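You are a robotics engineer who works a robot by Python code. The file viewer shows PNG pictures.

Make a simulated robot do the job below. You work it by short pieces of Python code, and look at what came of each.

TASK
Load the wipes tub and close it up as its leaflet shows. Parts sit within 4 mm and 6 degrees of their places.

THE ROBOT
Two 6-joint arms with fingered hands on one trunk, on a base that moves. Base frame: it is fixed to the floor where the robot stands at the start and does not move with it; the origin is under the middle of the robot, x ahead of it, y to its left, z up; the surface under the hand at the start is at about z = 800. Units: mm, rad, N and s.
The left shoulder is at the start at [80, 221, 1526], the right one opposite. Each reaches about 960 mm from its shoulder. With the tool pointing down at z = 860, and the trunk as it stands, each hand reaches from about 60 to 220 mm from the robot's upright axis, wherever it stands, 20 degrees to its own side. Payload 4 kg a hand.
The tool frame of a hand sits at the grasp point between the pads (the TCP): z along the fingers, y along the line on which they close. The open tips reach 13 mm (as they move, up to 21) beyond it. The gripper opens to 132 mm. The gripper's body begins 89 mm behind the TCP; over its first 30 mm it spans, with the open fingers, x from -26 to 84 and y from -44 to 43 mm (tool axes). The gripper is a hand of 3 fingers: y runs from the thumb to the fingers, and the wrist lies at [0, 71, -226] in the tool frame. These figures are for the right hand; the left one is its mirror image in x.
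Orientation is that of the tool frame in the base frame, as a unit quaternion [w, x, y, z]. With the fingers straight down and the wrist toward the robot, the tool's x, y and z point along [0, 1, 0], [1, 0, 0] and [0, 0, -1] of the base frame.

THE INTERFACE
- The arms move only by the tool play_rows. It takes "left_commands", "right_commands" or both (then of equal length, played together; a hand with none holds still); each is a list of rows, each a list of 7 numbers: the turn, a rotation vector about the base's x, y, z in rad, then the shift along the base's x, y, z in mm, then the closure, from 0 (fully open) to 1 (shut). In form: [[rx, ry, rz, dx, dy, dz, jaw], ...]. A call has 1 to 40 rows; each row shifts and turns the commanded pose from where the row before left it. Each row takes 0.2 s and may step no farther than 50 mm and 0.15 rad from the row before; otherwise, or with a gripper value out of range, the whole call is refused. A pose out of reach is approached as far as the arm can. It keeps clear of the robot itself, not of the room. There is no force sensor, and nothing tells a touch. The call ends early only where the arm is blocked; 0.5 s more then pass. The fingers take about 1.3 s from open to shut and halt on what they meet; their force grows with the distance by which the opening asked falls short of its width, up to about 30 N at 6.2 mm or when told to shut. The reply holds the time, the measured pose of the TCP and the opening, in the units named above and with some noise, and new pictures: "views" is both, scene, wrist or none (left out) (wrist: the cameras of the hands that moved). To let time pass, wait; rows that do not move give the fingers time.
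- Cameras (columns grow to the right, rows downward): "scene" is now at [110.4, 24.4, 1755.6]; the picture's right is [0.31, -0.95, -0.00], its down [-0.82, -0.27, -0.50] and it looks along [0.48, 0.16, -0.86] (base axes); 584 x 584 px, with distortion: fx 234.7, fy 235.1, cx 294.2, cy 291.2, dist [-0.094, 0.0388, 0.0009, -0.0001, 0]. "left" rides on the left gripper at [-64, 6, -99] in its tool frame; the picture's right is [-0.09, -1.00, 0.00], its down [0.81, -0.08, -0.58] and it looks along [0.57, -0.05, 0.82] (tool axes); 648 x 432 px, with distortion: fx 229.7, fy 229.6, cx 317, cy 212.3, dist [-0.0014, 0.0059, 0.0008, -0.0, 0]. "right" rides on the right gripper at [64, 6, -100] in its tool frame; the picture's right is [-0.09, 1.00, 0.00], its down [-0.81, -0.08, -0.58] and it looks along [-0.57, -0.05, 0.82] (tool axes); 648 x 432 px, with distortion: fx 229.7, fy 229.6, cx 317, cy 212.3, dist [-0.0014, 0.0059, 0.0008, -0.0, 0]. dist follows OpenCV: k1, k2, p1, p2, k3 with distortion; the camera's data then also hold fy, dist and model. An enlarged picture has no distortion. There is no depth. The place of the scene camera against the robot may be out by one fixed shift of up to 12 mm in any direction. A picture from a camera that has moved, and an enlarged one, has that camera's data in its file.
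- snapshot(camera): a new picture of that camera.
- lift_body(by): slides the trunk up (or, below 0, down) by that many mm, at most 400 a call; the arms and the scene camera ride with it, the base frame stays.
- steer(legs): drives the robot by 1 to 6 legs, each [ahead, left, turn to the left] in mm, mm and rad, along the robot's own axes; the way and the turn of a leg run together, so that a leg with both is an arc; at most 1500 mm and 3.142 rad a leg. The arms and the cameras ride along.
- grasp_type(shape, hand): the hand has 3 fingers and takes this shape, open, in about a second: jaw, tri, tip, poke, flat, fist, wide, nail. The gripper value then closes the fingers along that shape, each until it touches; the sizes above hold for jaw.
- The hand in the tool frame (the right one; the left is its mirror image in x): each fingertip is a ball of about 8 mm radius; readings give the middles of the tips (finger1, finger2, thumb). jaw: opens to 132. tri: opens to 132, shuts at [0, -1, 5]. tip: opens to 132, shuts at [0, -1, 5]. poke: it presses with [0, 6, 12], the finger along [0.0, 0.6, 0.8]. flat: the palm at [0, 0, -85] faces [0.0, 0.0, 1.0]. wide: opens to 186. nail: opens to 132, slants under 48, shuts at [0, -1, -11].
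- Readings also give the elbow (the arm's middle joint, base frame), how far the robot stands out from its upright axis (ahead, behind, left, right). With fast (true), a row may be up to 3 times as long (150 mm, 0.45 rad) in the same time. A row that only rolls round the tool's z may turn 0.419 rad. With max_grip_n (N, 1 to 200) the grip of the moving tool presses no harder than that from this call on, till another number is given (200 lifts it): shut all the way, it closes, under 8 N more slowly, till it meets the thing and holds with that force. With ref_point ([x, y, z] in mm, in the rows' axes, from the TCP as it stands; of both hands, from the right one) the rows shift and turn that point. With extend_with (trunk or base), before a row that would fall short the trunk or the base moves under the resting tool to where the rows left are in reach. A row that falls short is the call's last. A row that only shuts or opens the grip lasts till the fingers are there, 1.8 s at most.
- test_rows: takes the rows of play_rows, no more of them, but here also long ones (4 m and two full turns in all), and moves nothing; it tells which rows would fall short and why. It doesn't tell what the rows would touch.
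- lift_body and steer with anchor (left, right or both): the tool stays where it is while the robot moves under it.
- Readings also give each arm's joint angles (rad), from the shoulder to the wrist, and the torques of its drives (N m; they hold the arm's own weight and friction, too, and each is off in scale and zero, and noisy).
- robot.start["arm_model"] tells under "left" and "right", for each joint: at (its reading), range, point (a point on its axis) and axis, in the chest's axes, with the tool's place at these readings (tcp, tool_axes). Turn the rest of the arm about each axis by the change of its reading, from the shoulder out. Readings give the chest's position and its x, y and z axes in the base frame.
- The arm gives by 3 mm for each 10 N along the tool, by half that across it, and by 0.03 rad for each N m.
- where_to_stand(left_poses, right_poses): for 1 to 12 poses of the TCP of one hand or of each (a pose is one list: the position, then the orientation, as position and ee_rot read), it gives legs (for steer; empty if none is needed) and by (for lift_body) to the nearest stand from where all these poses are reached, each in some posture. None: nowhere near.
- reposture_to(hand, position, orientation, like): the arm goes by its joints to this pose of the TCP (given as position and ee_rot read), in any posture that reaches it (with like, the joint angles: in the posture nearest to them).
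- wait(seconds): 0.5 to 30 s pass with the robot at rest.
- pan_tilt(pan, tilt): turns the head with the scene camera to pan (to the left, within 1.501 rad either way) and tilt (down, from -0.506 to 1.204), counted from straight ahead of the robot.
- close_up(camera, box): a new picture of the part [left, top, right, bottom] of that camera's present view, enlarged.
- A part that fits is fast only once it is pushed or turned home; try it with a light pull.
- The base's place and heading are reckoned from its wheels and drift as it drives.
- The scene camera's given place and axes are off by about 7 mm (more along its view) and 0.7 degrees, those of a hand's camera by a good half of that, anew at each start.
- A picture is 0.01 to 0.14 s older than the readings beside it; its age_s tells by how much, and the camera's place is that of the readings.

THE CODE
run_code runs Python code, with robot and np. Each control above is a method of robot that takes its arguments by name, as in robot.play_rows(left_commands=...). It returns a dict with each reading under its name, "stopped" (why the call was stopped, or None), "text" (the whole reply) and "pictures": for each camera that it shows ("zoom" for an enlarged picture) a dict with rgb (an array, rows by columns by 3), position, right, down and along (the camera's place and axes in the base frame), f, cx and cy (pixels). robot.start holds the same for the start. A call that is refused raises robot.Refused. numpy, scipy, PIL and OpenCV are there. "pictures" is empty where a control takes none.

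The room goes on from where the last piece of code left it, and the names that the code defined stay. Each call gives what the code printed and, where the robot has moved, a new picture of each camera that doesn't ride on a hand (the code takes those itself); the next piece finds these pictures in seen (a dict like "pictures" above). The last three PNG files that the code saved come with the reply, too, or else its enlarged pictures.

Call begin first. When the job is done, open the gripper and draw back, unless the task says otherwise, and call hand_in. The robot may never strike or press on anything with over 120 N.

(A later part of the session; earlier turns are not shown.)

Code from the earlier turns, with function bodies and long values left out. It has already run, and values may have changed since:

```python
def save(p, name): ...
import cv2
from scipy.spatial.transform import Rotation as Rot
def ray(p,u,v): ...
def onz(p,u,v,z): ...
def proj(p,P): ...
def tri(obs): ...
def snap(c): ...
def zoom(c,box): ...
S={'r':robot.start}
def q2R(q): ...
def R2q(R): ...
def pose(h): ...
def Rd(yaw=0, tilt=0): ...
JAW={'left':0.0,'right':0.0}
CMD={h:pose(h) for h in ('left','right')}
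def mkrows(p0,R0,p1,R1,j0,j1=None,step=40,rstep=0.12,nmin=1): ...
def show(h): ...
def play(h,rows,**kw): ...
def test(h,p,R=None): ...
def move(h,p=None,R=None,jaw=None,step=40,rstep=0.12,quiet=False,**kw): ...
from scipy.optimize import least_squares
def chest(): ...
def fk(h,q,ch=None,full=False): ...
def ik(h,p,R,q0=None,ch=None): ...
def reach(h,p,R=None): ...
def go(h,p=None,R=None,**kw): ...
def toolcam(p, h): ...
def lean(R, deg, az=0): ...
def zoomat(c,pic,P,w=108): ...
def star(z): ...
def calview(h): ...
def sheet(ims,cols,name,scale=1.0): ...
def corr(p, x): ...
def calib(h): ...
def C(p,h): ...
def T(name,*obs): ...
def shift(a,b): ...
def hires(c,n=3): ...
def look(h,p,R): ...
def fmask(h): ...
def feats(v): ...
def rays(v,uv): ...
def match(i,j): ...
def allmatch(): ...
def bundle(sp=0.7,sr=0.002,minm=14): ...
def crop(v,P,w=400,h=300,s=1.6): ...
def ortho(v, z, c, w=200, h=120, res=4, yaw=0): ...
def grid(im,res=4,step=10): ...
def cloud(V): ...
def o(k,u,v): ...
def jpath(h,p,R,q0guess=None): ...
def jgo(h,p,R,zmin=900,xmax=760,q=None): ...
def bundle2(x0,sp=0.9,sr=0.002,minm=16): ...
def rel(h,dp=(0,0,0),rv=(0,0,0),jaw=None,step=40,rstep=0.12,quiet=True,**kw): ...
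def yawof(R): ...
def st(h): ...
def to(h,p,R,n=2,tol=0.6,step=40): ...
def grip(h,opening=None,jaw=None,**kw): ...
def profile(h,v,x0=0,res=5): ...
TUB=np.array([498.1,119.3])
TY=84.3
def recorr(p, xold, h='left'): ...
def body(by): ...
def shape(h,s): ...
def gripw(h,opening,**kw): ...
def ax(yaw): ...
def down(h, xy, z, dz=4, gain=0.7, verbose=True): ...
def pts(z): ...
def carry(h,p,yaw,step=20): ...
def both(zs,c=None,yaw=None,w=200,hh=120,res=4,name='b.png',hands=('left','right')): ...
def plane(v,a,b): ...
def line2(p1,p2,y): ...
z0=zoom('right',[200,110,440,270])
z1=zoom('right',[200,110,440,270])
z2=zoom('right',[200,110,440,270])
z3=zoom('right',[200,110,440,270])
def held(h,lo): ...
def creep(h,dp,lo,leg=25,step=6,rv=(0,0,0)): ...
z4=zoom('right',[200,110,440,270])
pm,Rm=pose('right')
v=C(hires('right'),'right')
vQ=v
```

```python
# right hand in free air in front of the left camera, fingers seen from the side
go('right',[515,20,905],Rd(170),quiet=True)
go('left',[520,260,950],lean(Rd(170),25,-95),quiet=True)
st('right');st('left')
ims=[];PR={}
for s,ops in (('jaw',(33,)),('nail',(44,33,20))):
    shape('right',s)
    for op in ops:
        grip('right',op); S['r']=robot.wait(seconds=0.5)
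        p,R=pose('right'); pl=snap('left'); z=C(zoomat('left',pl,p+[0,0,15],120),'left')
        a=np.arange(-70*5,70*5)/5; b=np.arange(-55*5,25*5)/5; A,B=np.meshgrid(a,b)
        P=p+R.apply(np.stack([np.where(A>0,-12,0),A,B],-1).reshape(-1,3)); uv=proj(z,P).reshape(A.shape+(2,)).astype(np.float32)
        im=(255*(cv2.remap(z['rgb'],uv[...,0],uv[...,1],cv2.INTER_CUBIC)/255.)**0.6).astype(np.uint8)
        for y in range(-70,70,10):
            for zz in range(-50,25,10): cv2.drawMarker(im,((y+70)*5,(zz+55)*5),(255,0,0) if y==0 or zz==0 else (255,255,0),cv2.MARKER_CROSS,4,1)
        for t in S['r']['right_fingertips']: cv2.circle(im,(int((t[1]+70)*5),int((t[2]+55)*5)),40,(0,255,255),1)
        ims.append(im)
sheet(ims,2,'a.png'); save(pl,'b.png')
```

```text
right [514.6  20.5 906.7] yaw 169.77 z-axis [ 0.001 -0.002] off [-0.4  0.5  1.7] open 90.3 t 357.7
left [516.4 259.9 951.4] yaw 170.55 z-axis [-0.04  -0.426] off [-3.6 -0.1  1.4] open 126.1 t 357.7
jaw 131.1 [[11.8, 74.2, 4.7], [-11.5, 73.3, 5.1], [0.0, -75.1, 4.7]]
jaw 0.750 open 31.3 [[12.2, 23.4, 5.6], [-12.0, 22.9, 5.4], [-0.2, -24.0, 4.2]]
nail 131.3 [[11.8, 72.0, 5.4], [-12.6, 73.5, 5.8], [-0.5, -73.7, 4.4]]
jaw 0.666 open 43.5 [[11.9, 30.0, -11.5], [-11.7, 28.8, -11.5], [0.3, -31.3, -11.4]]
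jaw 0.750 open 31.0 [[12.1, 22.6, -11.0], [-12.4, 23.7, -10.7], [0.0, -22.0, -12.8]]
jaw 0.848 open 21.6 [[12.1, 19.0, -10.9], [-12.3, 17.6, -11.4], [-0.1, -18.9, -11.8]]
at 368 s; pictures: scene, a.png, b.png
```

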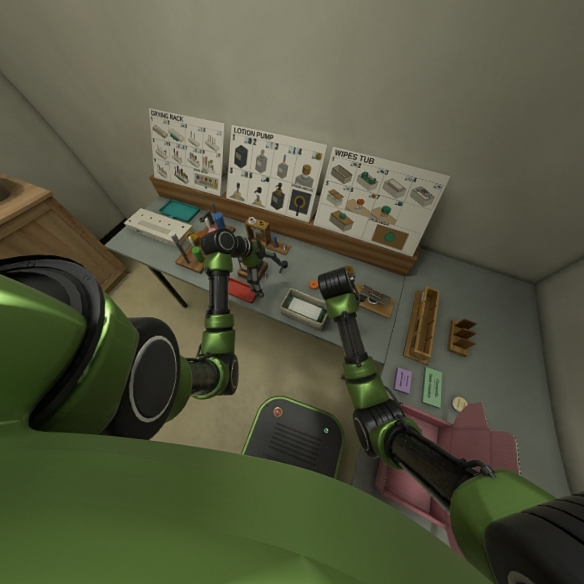

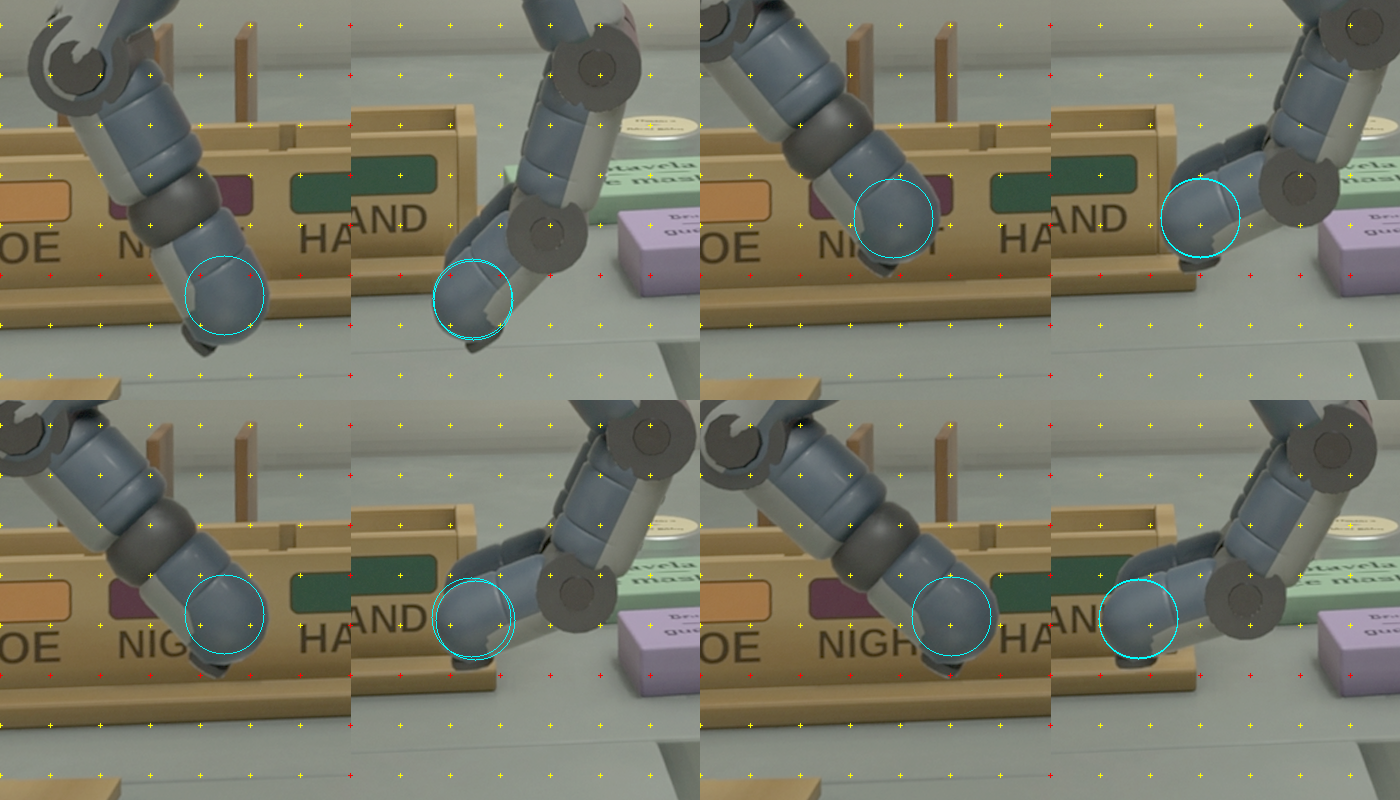

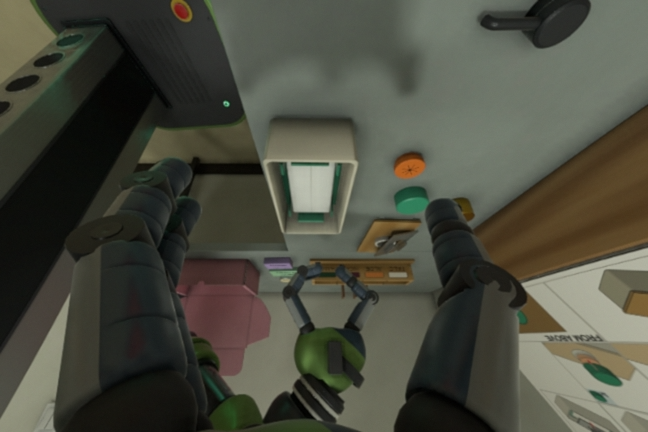

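```python
shape('right','jaw')
def fitpose(model,obs,x0):
    # obs: list of (view, index, u, v)
    def f(x):
        P=Rot.from_rotvec(x[:3]).apply(model)+x[3:]
        return np.concatenate([proj(v,P[i])[0]-(u,w) for v,i,u,w in obs])
    s=least_squares(f,x0,x_scale=[.01]*3+[1]*3); return Rot.from_rotvec(s.x[:3]),s.x[3:],s.fun
# plate frame: x along (toward +y of the base), y toward the robot, z up; origin on the top face
MP=np.array([[-60,-28,0],[-60,28,0],[60,28,0],[60,-28,0],[-30,9,0],[-30,-9,0],[30,-9,0],[30,9,0],[-22,15,9.5],[22,15,9.5],[-22,-15,9.5],[22,-15,9.5]],float)
obs=[(vQ,0,618,137),(vQ,1,863,137),(vQ,2,895,637),(vQ,3,726,610),(vQ,4,794,299),(vQ,5,724,295),(vQ,6,770,533),(vQ,7,825,541),(vQ,8,806,348),(vQ,9,826,529),(vQ,10,687,343),(vQ,11,723,516)]
Rp,tp,res=fitpose(MP,obs,np.r_[0,0,1.45,660,-120,820])
print(Rp.as_matrix(),tp,res.round(1)); print(Rp.apply(MP[:4])+tp)
print('lid',[onz(vQ,*c,810) for c in [(584,22),(772,675),(1040,659)]])
save(zoomat('left',pl,[650,-115,815],70),'a.png')
```

```text
jaw 130.7 [[11.6, 71.3, 6.3], [-11.3, 71.0, 6.4], [-0.7, -74.2, 4.8]]
[[ 0.202 -0.941  0.273]
 [ 0.979  0.195 -0.054]
 [-0.002  0.278  0.961]] [ 656.784 -126.825  820.728] [ 0.   0.9  0.1 -1.7  0.2  0.9  0.9  0.3  1.2  1.3  0.6  1.9 -3.9 -2.  -0.2 -2.3 -0.5  0.9  1.3  1.  -0.7 -1.9  0.8  0.6]
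[[ 670.977 -191.044  813.081]
 [ 618.309 -180.123  828.662]
 [ 642.591  -62.606  828.375]
 [ 695.259  -73.527  812.794]]
lid [array([ 669.763, -210.103,  810.   ]), array([691.936, -44.12 , 810.   ]), array([601.678, -31.668, 810.   ])]
at 369 s; pictures: scene, a.png
```

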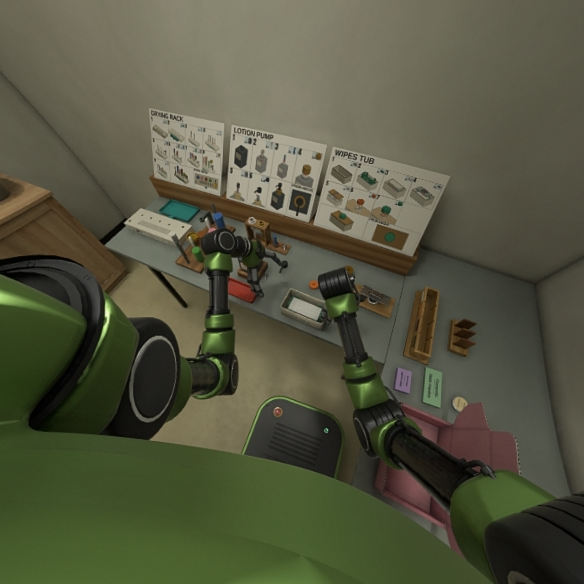

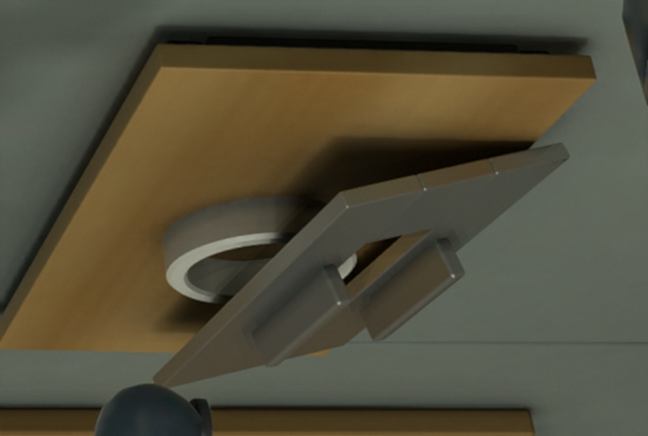

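```python
Mp=Rp.as_matrix(); 
def toolR(yaxis,zaxis):
    z=np.array(zaxis,float); z/=np.linalg.norm(z); y=np.array(yaxis,float); y-=z*(y@z); y/=np.linalg.norm(y); return Rot.from_matrix(np.array([np.cross(y,z),y,z]).T)
RG=toolR(Mp[:,0],-Mp[:,2])
gp=tp+8*Mp[:,1]-1.5*Mp[:,2]+5*Mp[:,2]; print(gp)
c0,C0=chest()
for dz in (0,-40,-80):
    for p,R in [(gp,RG),(gp+[0,0,60],RG),(gp+[0,0,40],Rd(80)),([*TUB,860],Rd(TY)),([*TUB,930],Rd(TY))]:
        print(dz,np.round(p),*ik('left',np.array(p,float),R,[-0.3,.6,0,1,0.7,-1.5,1.5],(c0+[0,0,dz],C0)))
```

```text
[ 650.215 -125.454  826.316]
0 [ 650. -125.  826.] [-0.429  0.988  0.     0.211  0.775 -1.2    1.599] 48.39019513309237
0 [ 650. -125.  886.] [-0.425  1.066  0.     0.211  0.756 -1.315  1.677] 31.19056606702725
0 [ 650. -125.  866.] [-0.444  0.906  0.     0.463  0.713 -1.246  1.647] 3.515571301265078e-13
0 [498. 119. 860.] [-0.075  0.133  0.     1.705  0.718 -1.792  1.728] 3.3659032630814097e-13
0 [498. 119. 930.] [-0.075  0.18   0.     1.855  0.758 -1.937  1.866] 1.757785650632539e-13
-40 [ 650. -125.  826.] [-0.426  1.04   0.     0.211  0.762 -1.278  1.652] 36.553218378118245
-40 [ 650. -125.  886.] [-0.423  1.119  0.     0.211  0.748 -1.388  1.727] 21.540496119817828
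-40 [ 650. -125.  866.] [-0.444  0.842  0.     0.705  0.682 -1.383  1.766] 7.454944493817948e-13
-40 [498. 119. 860.] [-0.075  0.156  0.     1.795  0.738 -1.876  1.806] 2.4490543551698474e-13
-40 [498. 119. 930.] [-0.075  0.218  0.     1.927  0.79  -2.007  1.95 ] 2.111772652039253
-80 [ 650. -125.  826.] [-0.424  1.093  0.     0.211  0.752 -1.352  1.702] 26.188345054135567
-80 [ 650. -125.  886.] [-0.422  1.172  0.     0.211  0.743 -1.456  1.774] 13.289935420684833
-80 [ 650. -125.  866.] [-0.444  0.829  0.     0.847  0.671 -1.483  1.847] 0.0006255134263754689
-80 [498. 119. 860.] [-0.075  0.19   0.     1.873  0.766 -1.958  1.887] 5.248405532432624e-13
-80 [498. 119. 930.] [-0.073  0.233  0.     2.011  0.819 -2.007  2.03 ] 18.32086782075355
at 369 s; pictures: none, as the robot has not moved
```

```python
RG2=toolR(-Mp[:,0],-Mp[:,2])
for dz in (120,60,0,-40):
    for n,p,R,g in [('g78',gp,RG,-1.3),('g78 up',gp+[0,0,40],RG,-1.3),('g258',gp,RG2,1.6),('g258 up',gp+[0,0,60],RG2,1.6),('tub84',[*TUB,860],Rd(TY),-1),('tub84 up',[*TUB,900],Rd(TY),-1),('tub264',[*TUB,860],Rd(TY+180),2.3),('tub264 up',[*TUB,930],Rd(TY+180),2.3)]:
        print(dz,n,*ik('right',np.array(p,float),R,[-0.3,.6,0,1,0.6*np.sign(g),-1.5,g],(c0+[0,0,dz],C0)))
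```

```text
120 g78 [-0.225  0.824  0.     0.211 -0.522 -1.375 -1.024] 64.91582875337369
120 g78 up [-0.227  0.873  0.     0.211 -0.518 -1.469 -1.066] 49.029023612754074
120 g258 [-0.032  0.794  0.     0.211  0.82  -1.086  1.475] 41.17972202551896
120 g258 up [-0.025  0.871  0.     0.211  0.785 -1.222  1.567] 16.4088950547803
120 tub84 [-0.765  0.834  0.     0.211 -0.428 -1.582 -0.591] 7.918031974770403
120 tub84 up [-0.766  0.715  0.     0.564 -0.443 -1.823 -0.697] 2.0147363782652157e-13
120 tub264 [-0.579  0.339  0.     1.072  0.627 -1.025  2.022] 4.549693413077341e-13
120 tub264 up [-0.579  0.304  0.     1.33   0.566 -1.209  2.161] 2.2239529063436964e-11
60 g78 [-0.228  0.898  0.     0.211 -0.517 -1.515 -1.087] 41.64192065709423
60 g78 up [-0.229  0.949  0.     0.211 -0.518 -1.606 -1.128] 27.91853755369819
60 g258 [-0.025  0.871  0.     0.211  0.785 -1.222  1.567] 16.4088950547803
60 g258 up [-0.021  0.811  0.     0.497  0.746 -1.443  1.749] 5.895364129370234e-13
60 tub84 [-0.766  0.671  0.     0.708 -0.456 -1.912 -0.742] 2.382173337059642e-13
60 tub84 up [-0.763  0.651  0.     0.844 -0.483 -2.007 -0.814] 8.815626128579348
60 tub264 [-0.579  0.305  0.     1.298  0.573 -1.184  2.144] 1.3406493525361332e-13
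60 tub264 up [-0.578  0.31   0.     1.495  0.54  -1.356  2.255] 3.620283224238675e-13
0 g78 [-0.23   0.974  0.     0.211 -0.519 -1.65  -1.148] 21.561245355176563
0 g78 up [-0.23   1.025  0.     0.211 -0.526 -1.736 -1.189] 9.814221177605615
0 g258 [-0.021  0.811  0.     0.497  0.746 -1.443  1.749] 5.895364129370234e-13
0 g258 up [-0.021  0.724  0.     0.839  0.74  -1.632  1.921] 3.43714720612747e-13
0 tub84 [-0.76   0.678  0.     0.831 -0.493 -2.007 -0.845] 22.26645347595745
0 tub84 up [-0.764  0.968  0.     0.362 -0.473 -2.007 -0.777] 44.51687016358065
0 tub264 [-0.578  0.307  0.     1.47   0.543 -1.332  2.24 ] 8.637593171222728e-12
0 tub264 up [-0.578  0.344  0.     1.624  0.528 -1.496  2.338] 4.689582056016661e-13
-40 g78 [-0.23   1.025  0.     0.211 -0.526 -1.736 -1.189] 9.814221177605615
-40 g78 up [-0.23   1.024  0.     0.32  -0.542 -1.863 -1.259] 0.00012541173266366774
-40 g258 [-0.021  0.739  0.     0.754  0.738 -1.58   1.873] 2.5579538487363607e-13
-40 g258 up [-0.021  0.715  0.     0.972  0.749 -1.723  2.005] 2.5776155819154743e-13
-40 tub84 [-0.764  0.968  0.     0.362 -0.473 -2.007 -0.777] 44.51687016358065
-40 tub84 up [-0.751  0.543  0.     1.242 -0.581 -2.007 -1.048] 71.79819468113728
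-40 tub264 [-0.578  0.324  0.     1.563  0.532 -1.426  2.297] 3.3898176189599563e-13
-40 tub264 up [-0.578  0.379  0.     1.693  0.526 -1.587  2.391] 1.4561792860887974e-13
at 369 s; pictures: none, as the robot has not moved
```

```python
go('left',[505,310,965],Rd(170),quiet=True)
go('right',[560,-130,980],Rd(170),quiet=True); st('right')
rows,W,q1=jpath('right',[600,-130,950],Rd(258),[-0.1,.6,0,1,0.6,-1.5,1.8])
print(q1,len(rows)); print(W[::3].round())
q0=np.array(S['r']['right_joint angles']); pts=[]
for s in np.linspace(0,1,40):
    p,R=fk('right',q0+(q1-q0)*s); pts+=[p+R@np.array(t) for t in ([0,83,13],[0,-84,13],[84,0,-90],[84,0,-120],[0,70,-50],[0,-70,-50])]
pts=np.array(pts); print(pts.min(0),pts.max(0))
print(robot.test_rows(right_commands=rows[:40])['text'])
```

```text
right [ 556.9 -131.9  981.2] yaw 169.77 z-axis [0. 0.] off [-3.1 -1.9  1.2] open 132.2 t 371.8
[-0.042  0.402  0.     1.596  0.684 -1.745  2.035] 41
[[ 560. -130.  980.]
 [ 568.  -91.  979.]
 [ 582.  -59.  988.]
 [ 603.  -35. 1002.]
 [ 627.  -24. 1018.]
 [ 653.  -24. 1032.]
 [ 677.  -35. 1040.]
 [ 697.  -54. 1040.]
 [ 708.  -78. 1033.]
 [ 710. -101. 1018.]
 [ 701. -122.  998.]
 [ 682. -135.  978.]
 [ 655. -141.  961.]
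 [ 623. -137.  951.]]
[ 470.772 -223.23   933.715] [ 761.959   42.085 1126.394]
every row is in reach
right fingertips at the last pose, as now bent (base frame): [[610.0, -209.0, 948.0], [586.0, -206.0, 946.0], [617.0, -60.0, 945.0]]
at 372 s; pictures: scene
```

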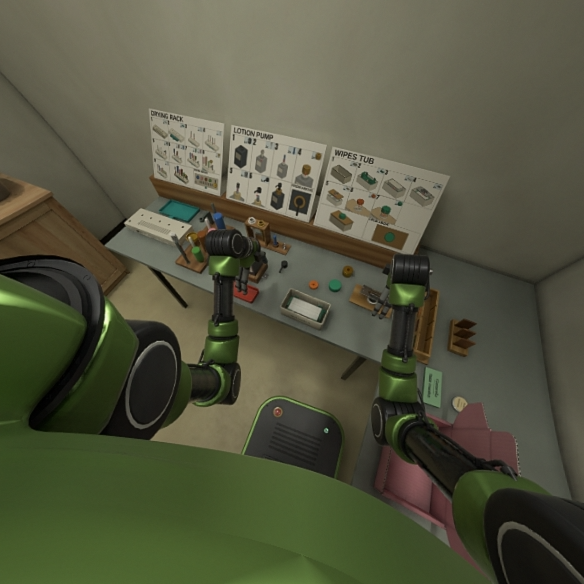

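```python
jgo('right',[600,-130,950],Rd(258),q=[-0.1,.6,0,1,0.6,-1.5,1.8])
body(-25)
n=Mp[:,2]
go('right',gp+70*n,RG2,quiet=True)
to('right',gp+40*n,RG2)
S['r']=robot.wait(seconds=0.5)
v=C(hires('right'),'right'); vT=v
im=v['rgb'].copy()
for u in proj(v,Rp.apply(MP)+tp): cv2.drawMarker(im,tuple(int(x) for x in u),(255,0,0),cv2.MARKER_CROSS,9,1)
save(dict(rgb=im[100:900,300:1700]),'a.png')
```

```text
path box [ 560.    -140.518  950.   ] [ 710.467  -22.406 1041.132] 41
right pos [ 596.  -132.   950.7] err [-4.  -2.   0.7] rerr [-0.1  0.1 -0.3] open 132.2 t 381.1 stopped None
None [2.9, 0.7, 1372.6]
left [500.6 311.8 965.6] yaw 170.02 z-axis [ 0.003 -0.   ] off [-4.4  1.8  0.6] open 126.1 t 382.0
right [ 596.7 -132.3  951.4] yaw -102.17 z-axis [-0.    -0.004] off [-3.3 -2.3  1.4] open 132.2 t 382.0
right [ 661.9 -127.4  864.3] yaw -102.08 z-axis [-0.27  0.06] off [-2.8 -1.3  0.8] open 132.2 t 385.6
at 386 s; pictures: scene, a.png
```

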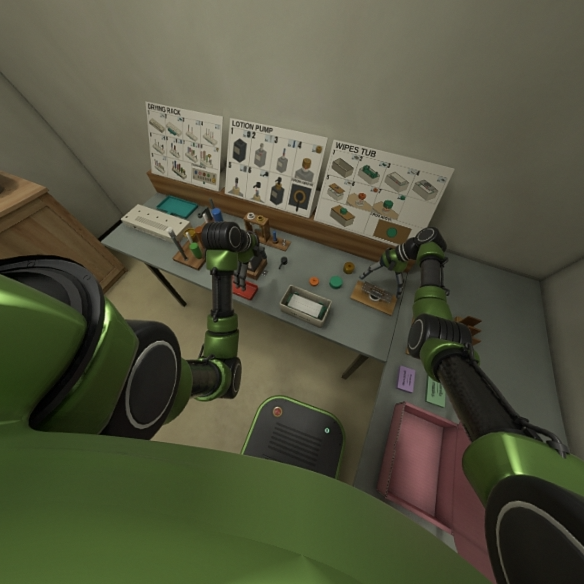

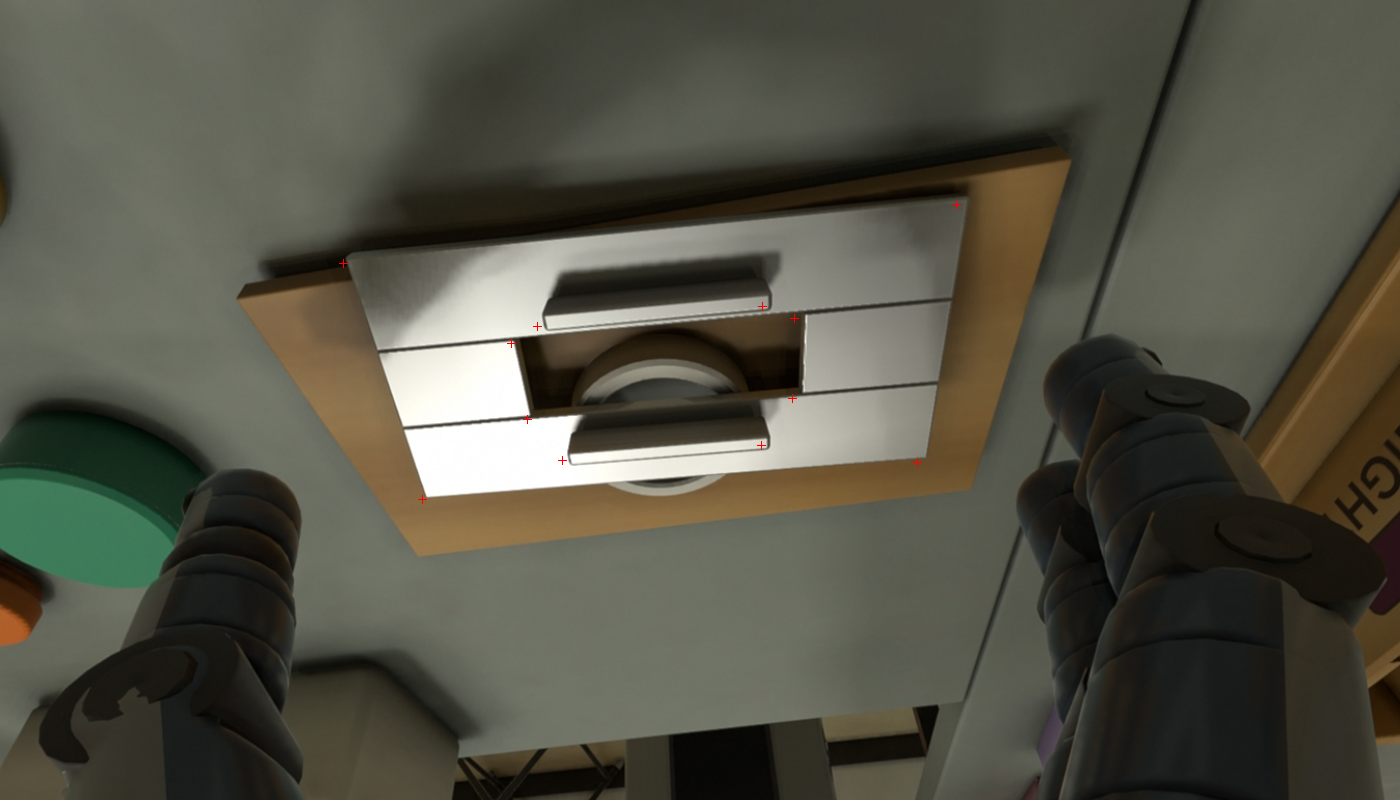

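```python
pp=[(966,198),(926,457),(426,497),(348,257),(802,393),(806,313),(516,338),(533,417),(768,442),(570,458),(770,302),(546,323)]
Rp,tp,res=fitpose(MP,[(vT,i,u+300,w+100) for i,(u,w) in enumerate(pp)],np.r_[Rp.as_rotvec(),tp])
Mp=Rp.as_matrix(); n=Mp[:,2]; print(Mp,tp,res.round(1)); print(Rp.apply(MP[:4])+tp)
print('lid',[onz(vT,u+300,w+100,810) for u,w in [(1070,160),(237,299),(418,556),(973,487)]])
RG2=toolR(-Mp[:,0],-n)
gp=tp+10*Mp[:,1]-1.5*n+5*n; print(gp,[gp+RG2.apply(t) for t in ([12,68,5],[-12,68,5],[0,-68,4])])
to('right',gp+18*n,RG2)
pm,_=pose('right'); rel('right',gp+6*n-pm,step=3,quiet=False)
z0=zoom('right',[120,80,520,330]); save(z0,'a.png')
```

```text
[[ 0.205 -0.942  0.265]
 [ 0.979  0.196 -0.06 ]
 [ 0.005  0.272  0.962]] [ 657.647 -128.698  821.001] [ 1.4  0.3 -1.   0.8  0.8  0.4 -0.5  1.1 -1.7  0.8 -2.5 -0.   1.4  0.7  0.5 -0.6  2.1 -1.1 -1.1 -0.7  1.9 -0.6 -1.6 -0.9]
[[ 671.741 -192.911  813.125]
 [ 618.975 -181.94   828.336]
 [ 643.553  -64.485  828.877]
 [ 696.319  -75.456  813.666]]
lid [array([ 671.664, -211.951,  810.   ]), array([693.851, -45.582, 810.   ]), array([602.538, -33.067, 810.   ]), array([ 581.248, -200.539,  810.   ])]
[ 649.152 -126.948  827.086] [array([ 645.207, -195.558,  818.708]), array([ 622.593, -190.856,  825.227]), array([662.02 , -60.151, 823.542])]
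right [ 654.5 -128.5  844.4] yaw -101.98 z-axis [-0.265  0.061] off [-2.7 -1.  -1. ] open 132.2 t 387.8
right [ 649.1 -127.1  832.7] yaw -101.87 z-axis [-0.267  0.061] off [-4.3 -0.8 -1.1] open 132.2 t 389.2
at 389 s; pictures: scene, a.png
```

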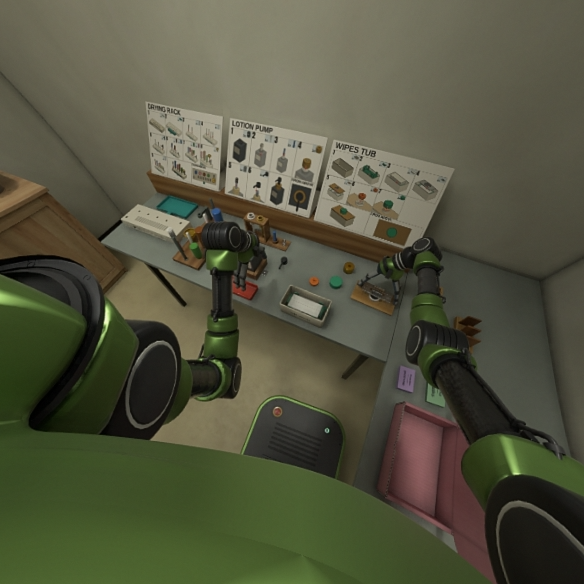

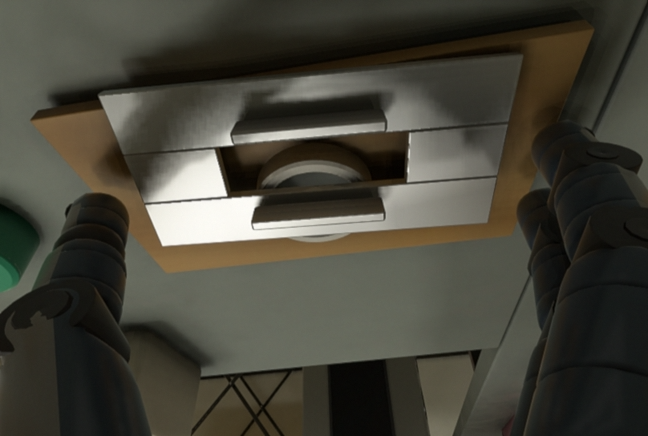

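```python
grip('right',126)
rel('right',[0.5,0.5,-4],step=1.3,quiet=False); print(S['r']['right_joint torques'])
rel('right',[0,0,-2.5],step=1.3,quiet=False); print(S['r']['right_joint torques'],S['r']['right_fingertips'])
z0=zoom('right',[120,80,520,330])
grip('right',jaw=1.0,max_grip_n=20); st('right')
z1=zoom('right',[120,80,520,330])
pl=snap('left'); zl=zoomat('left',pl,[655,-90,820],70)
sheet([z0['rgb'],z1['rgb'],zl['rgb'],zoom('scene',[345,265,405,325])['rgb']],2,'a.png')
```

```text
jaw 0.044 open 121.5 [[12.0, 58.9, 9.9], [-11.6, 58.9, 8.3], [-0.1, -55.5, 8.5]]
right [ 649.5 -128.   830.2] yaw -101.44 z-axis [-0.261  0.064] off [-4.4 -2.2  0.4] open 127.2 t 391.9
[0.44, 20.59, 1.2, 8.04, 0.37, -0.3, -0.02]
right [ 650.2 -126.4  827.8] yaw -101.44 z-axis [-0.261  0.064] off [-3.7 -0.6  0.5] open 127.3 t 392.9
[0.88, 20.44, 1.0, 7.68, 0.06, -0.18, -0.03] [[12.1, 70.8, 5.0], [-12.1, 71.7, 5.3], [-0.4, -72.9, 3.9]]
jaw 1.000 open 116.2 [[12.5, 59.7, 5.3], [-12.5, 60.8, 4.7], [0.2, -70.9, 5.8]]
right [ 649.3 -127.2  828. ] yaw -101.54 z-axis [-0.263  0.062] off [-4.6 -1.4  0.7] open 116.2 t 394.4
at 394 s; pictures: scene, a.png
```

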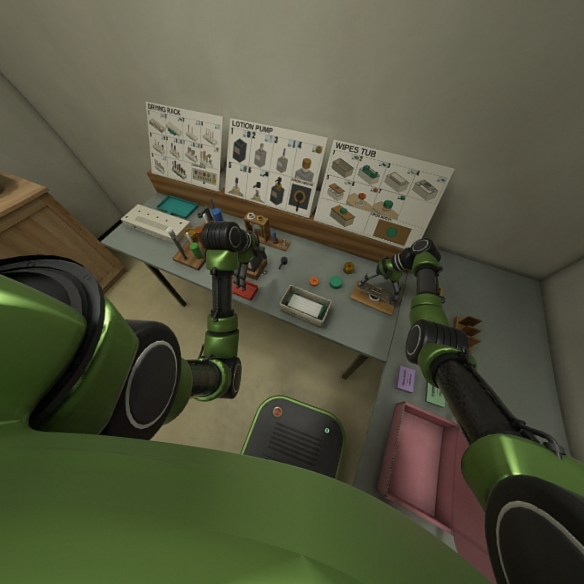

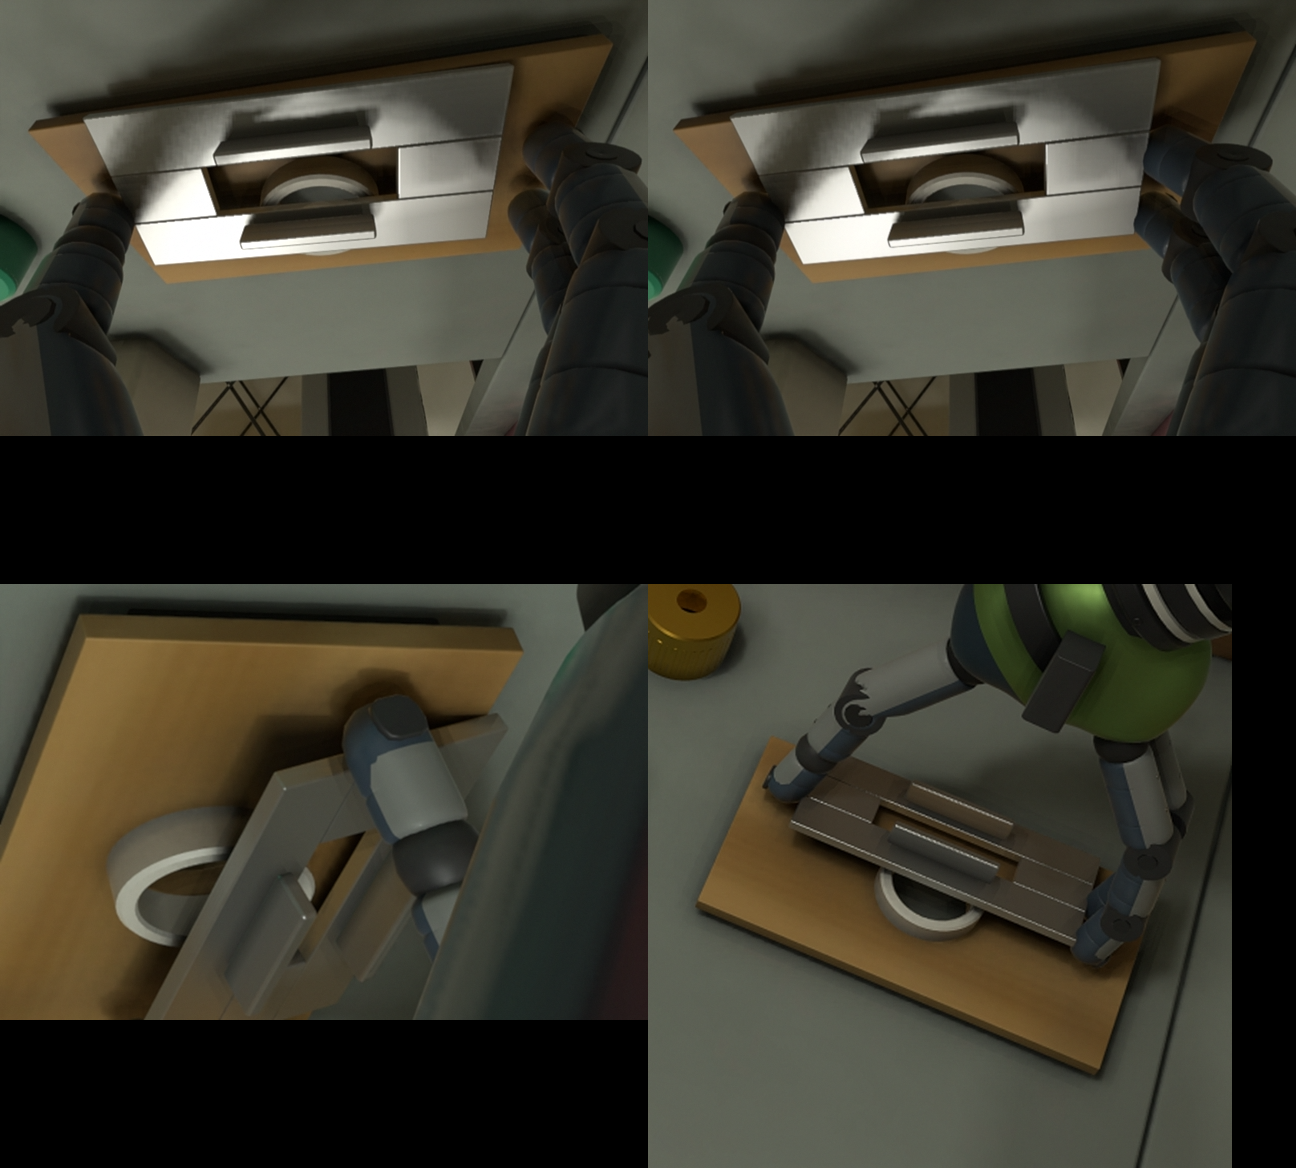

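```python
def inhand(h,z,pts,x0):
    zc=C(z,h); R_,t_,res=fitpose(MP,[(zc,i,u,w) for i,(u,w) in pts.items()],x0)
    p,R=pose(h); t=R.inv().apply(t_-p); M=R.inv().as_matrix()@R_.as_matrix()
    print('plate top centre in tool',t,'\n',M,'res',np.abs(res).max().round(1))
    for tip in S['r'][h+'_fingertips']: print('  tip in plate frame',M.T@(np.array(tip)-t))
    return R_,t_
Rp2,tp2=inhand('right',z1,{0:(511,60),2:(155,263),3:(83,118),4:(398,196),5:(399,145),6:(202,168),7:(216,214)},np.r_[Rp.as_rotvec(),tp]); print(tp2)
```

```text
plate top centre in tool [ 9.687 -5.06   4.114] 
 [[-0.045 -0.999  0.01 ]
 [-0.999  0.045 -0.03 ]
 [ 0.029 -0.011 -1.   ]] res 2.5
  tip in plate frame [-64.759   0.094  -3.075]
  tip in plate frame [-64.74   25.124  -2.761]
  tip in plate frame [66.224  6.492  0.169]
[ 658.377 -123.83   821.471]
at 394 s; pictures: none, as the robot has not moved
```

```python
def place_obj(h,Robj,tobj,Rgoal,tgoal,step=4,rstep=0.04):
    # move the hand so that the held thing goes from (Robj,tobj) to (Rgoal,tgoal)
    p,R=pose(h); D=Rgoal*Robj.inv(); pn=np.array(tgoal)+D.apply(p-tobj)
    rel(h,pn-p,rv=D.as_rotvec(),step=step,rstep=rstep,quiet=False)
p,R=pose('right'); Rin=R.inv()*Rp2; tin=R.inv().apply(tp2-p)
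def objnow(h):
    p,R=pose(h); return R*Rin,p+R.apply(tin)
rel('right',[0,0,7],step=2,quiet=False); held('right',110)
place_obj('right',*objnow('right'),Rot.from_euler('z',82.5,degrees=True),[637.3,-122.8,828]); held('right',110)
z1=zoom('right',[120,80,520,330]); save(z1,'a.png'); print(objnow('right')[1],S['r']['right_fingertips'])
```

```text
right [ 650.7 -125.8  840. ] yaw -101.58 z-axis [-0.257  0.081] off [-3.2 -0.   5.7] open 50.3 t 395.8
Traceback (most recent call last):
  File "code97", line 9, in <module>
    rel('right',[0,0,7],step=2,quiet=False); held('right',110)
                                             ~~~~^^^^^^^^^^^^^
  File "code86", line 4, in held
    if o<lo: raise RuntimeError('lost it: opening %.1f'%o)
             ^^^^^^^^^^^^^^^^^^^^^^^^^^^^^^^^^^^^^^^^^^^^^
RuntimeError: lost it: opening 50.3
at 396 s; pictures: scene
```

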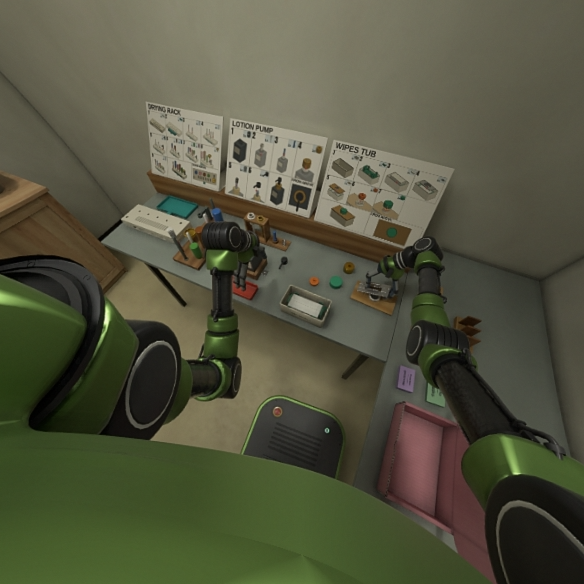

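```python
print(S['r']['right_fingertips'])
z1=zoom('right',[120,80,520,330])
zl=zoomat('left',pl,[655,-110,820],70)
sheet([z1['rgb'],zl['rgb'],zoom('scene',[345,265,405,325])['rgb']],2,'a.png')
```

```text
[[12.9, 24.8, 2.9], [-11.9, 29.4, 4.5], [0.4, -35.9, 3.4]]
at 396 s; pictures: a.png
```

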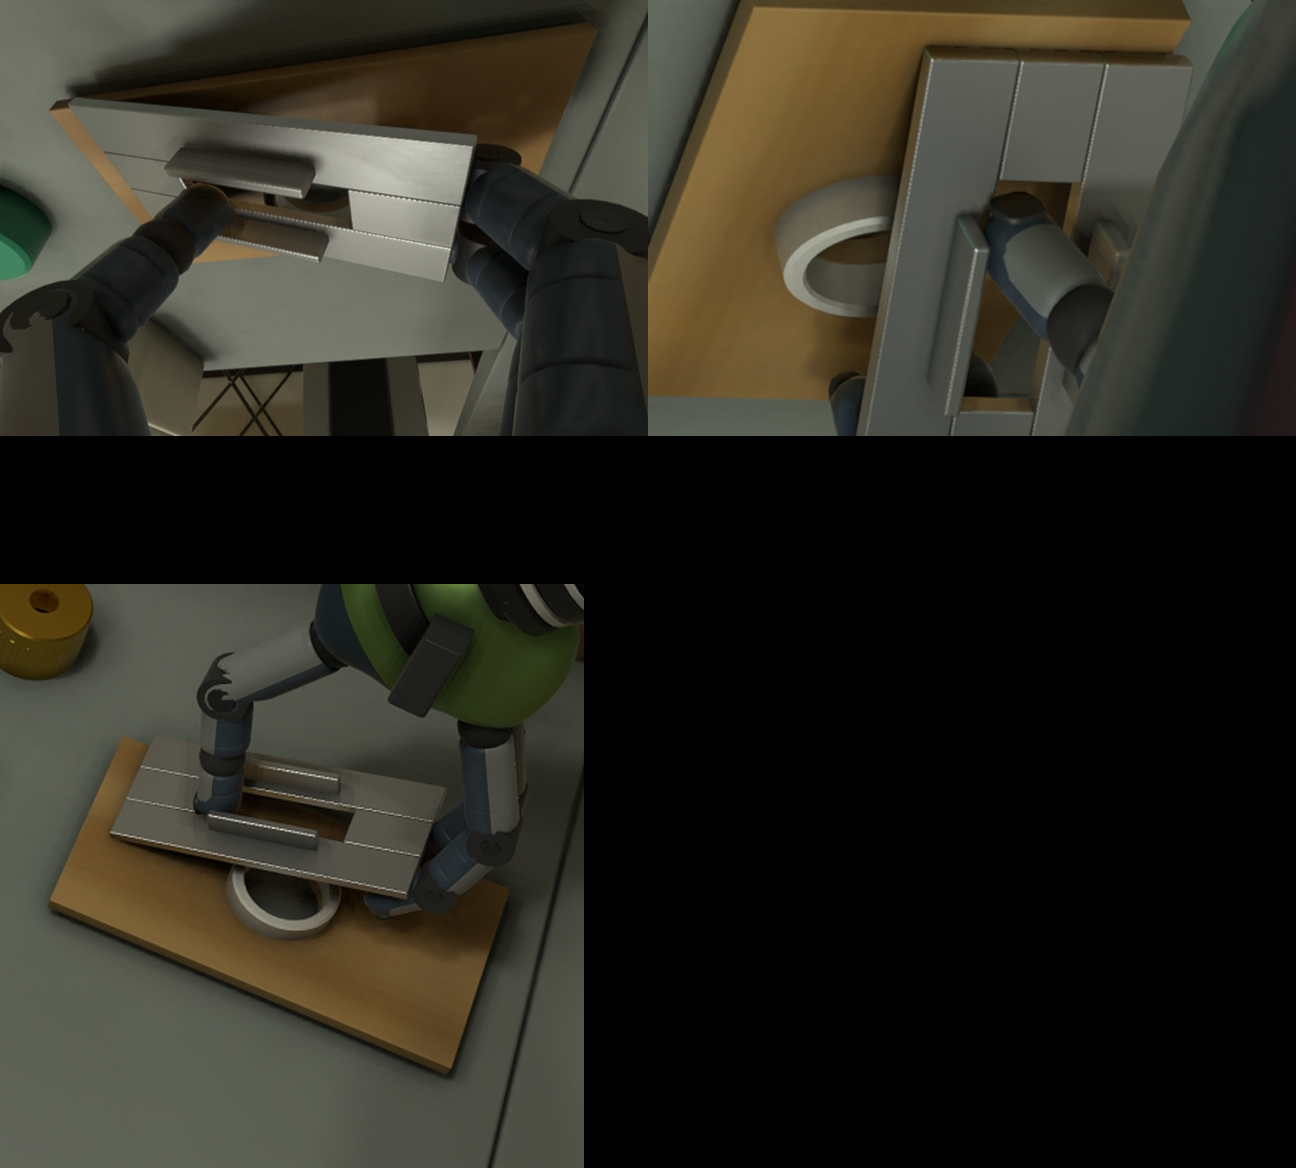

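```python
p,R=pose('right'); ty=R.apply([0,1,0])
JAW['right']=1-50/131.8
rows=[]
N=16
for i in range(N):
    op=52+(112-52)*(i+1)/N
    rows.append([0,0,0,*map(float,ty*30/N+[0,0,0.25 if i<8 else 0]),1-op/131.8])
play('right',[[0,0,0,0,0,0,1-52/131.8]]+rows)
CMD['right']=(CMD['right'][0]+np.array(rows)[:,3:6].sum(0),CMD['right'][1]); JAW['right']=rows[-1][6]
st('right'); print(S['r']['right_fingertips'])
z1=zoom('right',[60,60,520,350])
zl=zoomat('left',pl,[655,-110,820],70)
sheet([z1['rgb'],zl['rgb'],zoom('scene',[345,265,405,325])['rgb']],2,'a.png')
```

```text
right [ 643.8 -156.6  835.7] yaw -101.42 z-axis [-0.263  0.062] off [-4.1 -1.5  0.2] open 113.4 t 400.3
[[11.6, 64.5, 6.2], [-11.9, 63.3, 6.7], [0.7, -64.8, 3.8]]
at 400 s; pictures: scene, a.png
```

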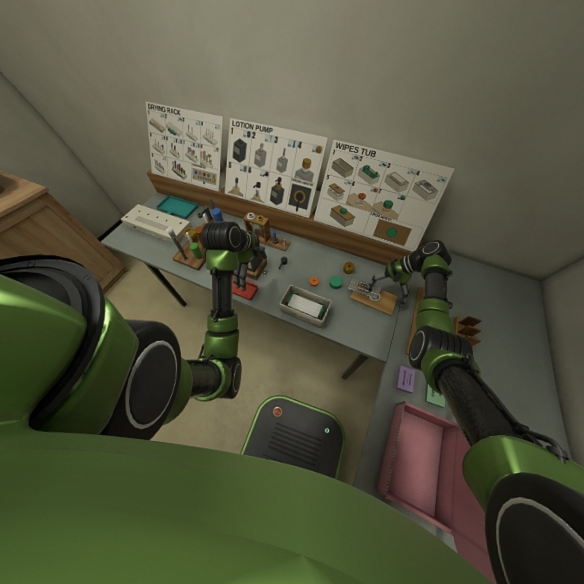

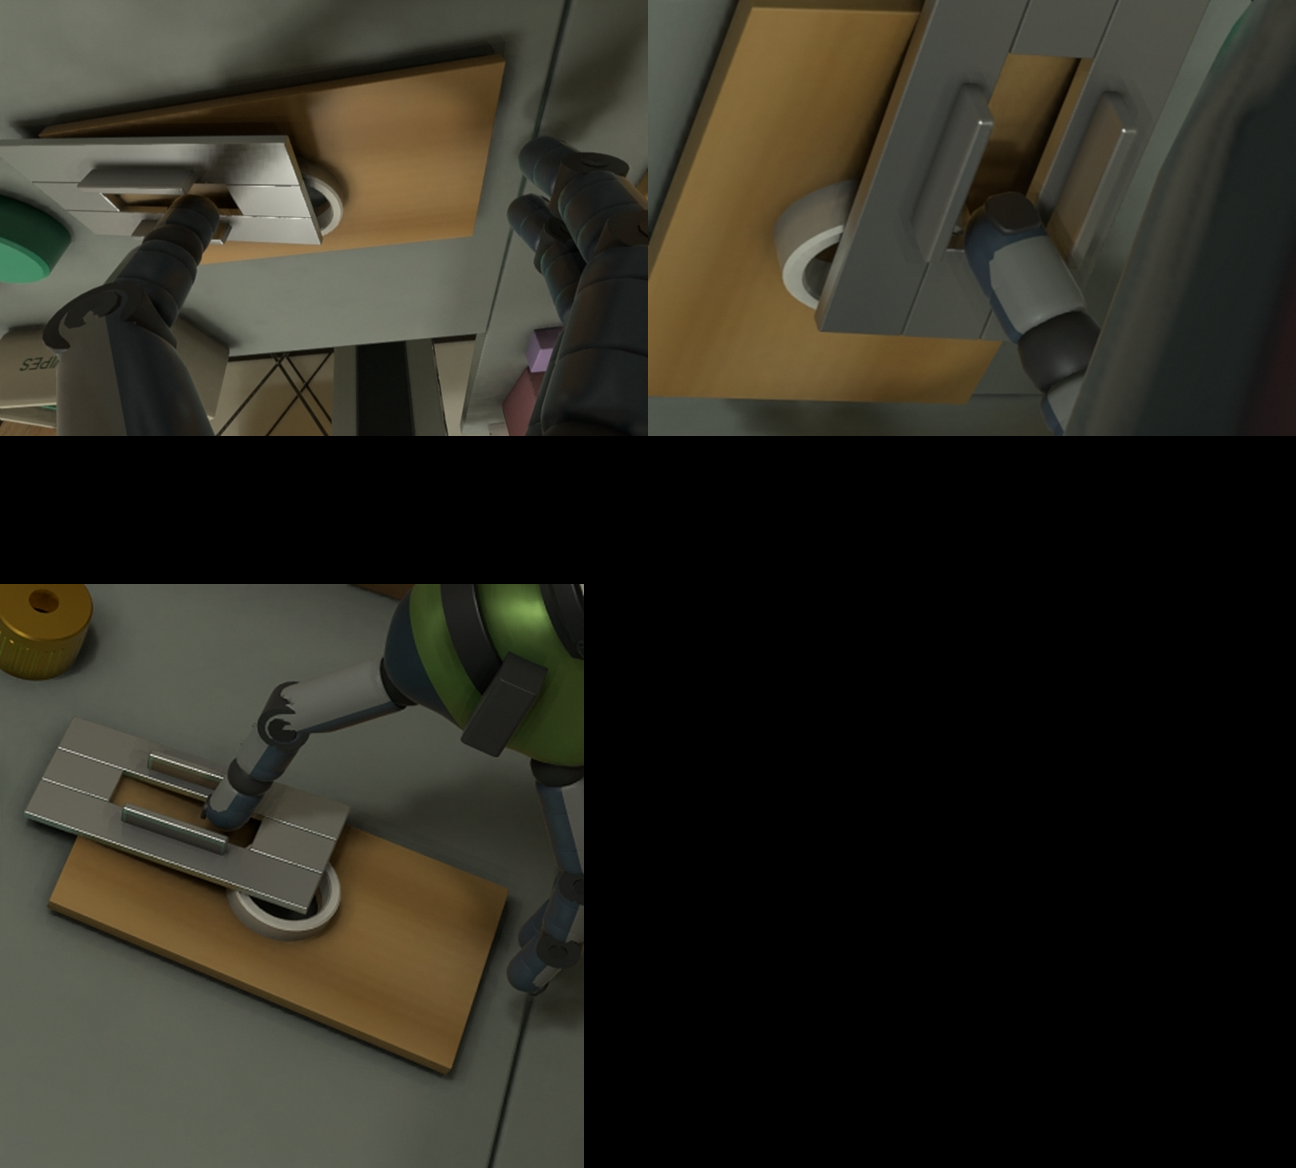

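```python
rel('right',[5,0,40],step=8,quiet=False)
go('right',[650,-85,885],Rd(262),quiet=True); st('right')
S['r']=robot.wait(seconds=0.5)
v=C(hires('right'),'right'); vT=v
save(dict(rgb=v['rgb'][0:800,300:1700]),'a.png')
zl=C(zoomat('left',pl,[660,-75,815],90),'left'); save(zl,'b.png')
```

```text
right [ 648.8 -155.4  876.1] yaw -101.42 z-axis [-0.261  0.062] off [-4.1 -0.3  0.6] open 113.3 t 402.0
right [646.9 -83.9 885.1] yaw -98.02 z-axis [ 0.002 -0.   ] off [-3.1  1.1  0.1] open 113.3 t 403.1
at 404 s; pictures: scene, a.png, b.png
```

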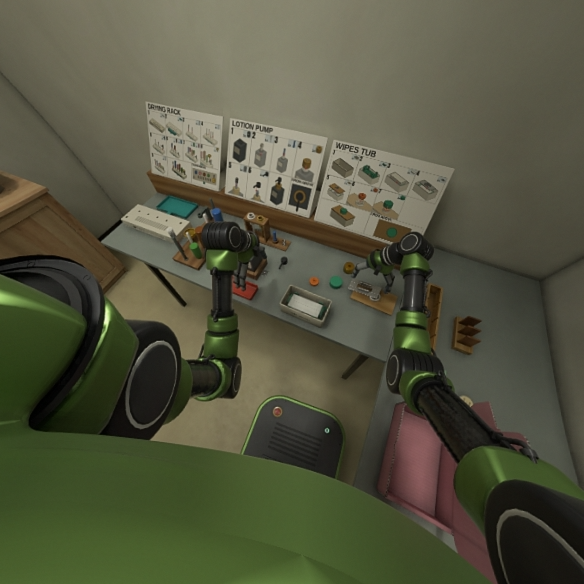

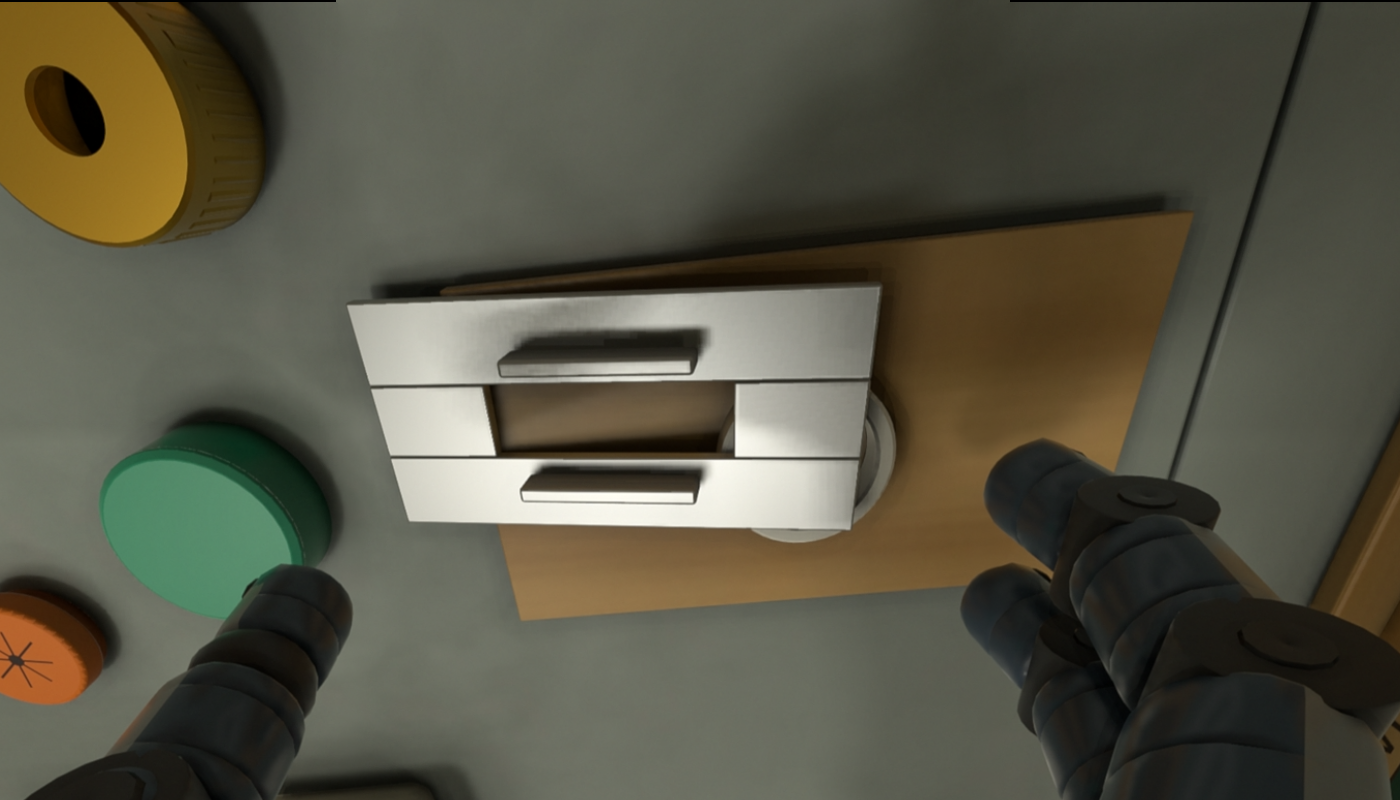

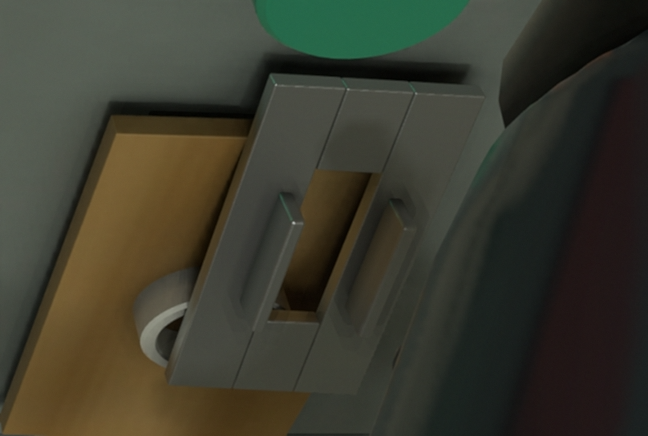

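```python
pp=[(880,287),(850,530),(409,521),(347,305),(735,457),(736,383),(484,386),(496,456),(697,496),(522,496),(693,367),(499,368)]
Rp,tp,res=fitpose(MP,[(vT,i,u+300,w) for i,(u,w) in enumerate(pp)],np.r_[0,0,1.5,660,-75,815])
Mp=Rp.as_matrix(); n=Mp[:,2]; print(Mp,tp,res.round(1)); print(Rp.apply(MP[:4])+tp)
print('lid',[onz(vT,u+300,w,810) for u,w in [(1193,213),(440,293),(522,620)]])
print(proj(zl,Rp.apply(MP[:4])+tp))
```

```text
[[ 0.168 -0.986  0.017]
 [ 0.975  0.169  0.147]
 [-0.147 -0.009  0.989]] [658.442 -78.023 818.407] [ 1.  -0.9  0.   0.1 -0.1  1.  -0.5 -1.4 -2.4  0.8 -2.3 -0.7  0.9 -0.5  2.6  1.  -0.3  0.5 -0.8 -1.5  1.5 -0.1  0.3  2.1]
[[ 675.929 -141.235  827.487]
 [ 620.737 -131.768  827.006]
 [ 640.954  -14.812  809.327]
 [ 696.146  -24.279  809.808]]
lid [array([ 671.799, -212.576,  810.   ]), array([693.418, -46.459, 810.   ]), array([602.862, -35.134, 810.   ])]
[[349.857 391.815]
 [161.61  381.483]
 [268.897  84.887]
 [479.884  98.151]]
at 404 s; pictures: none, as the robot has not moved
```

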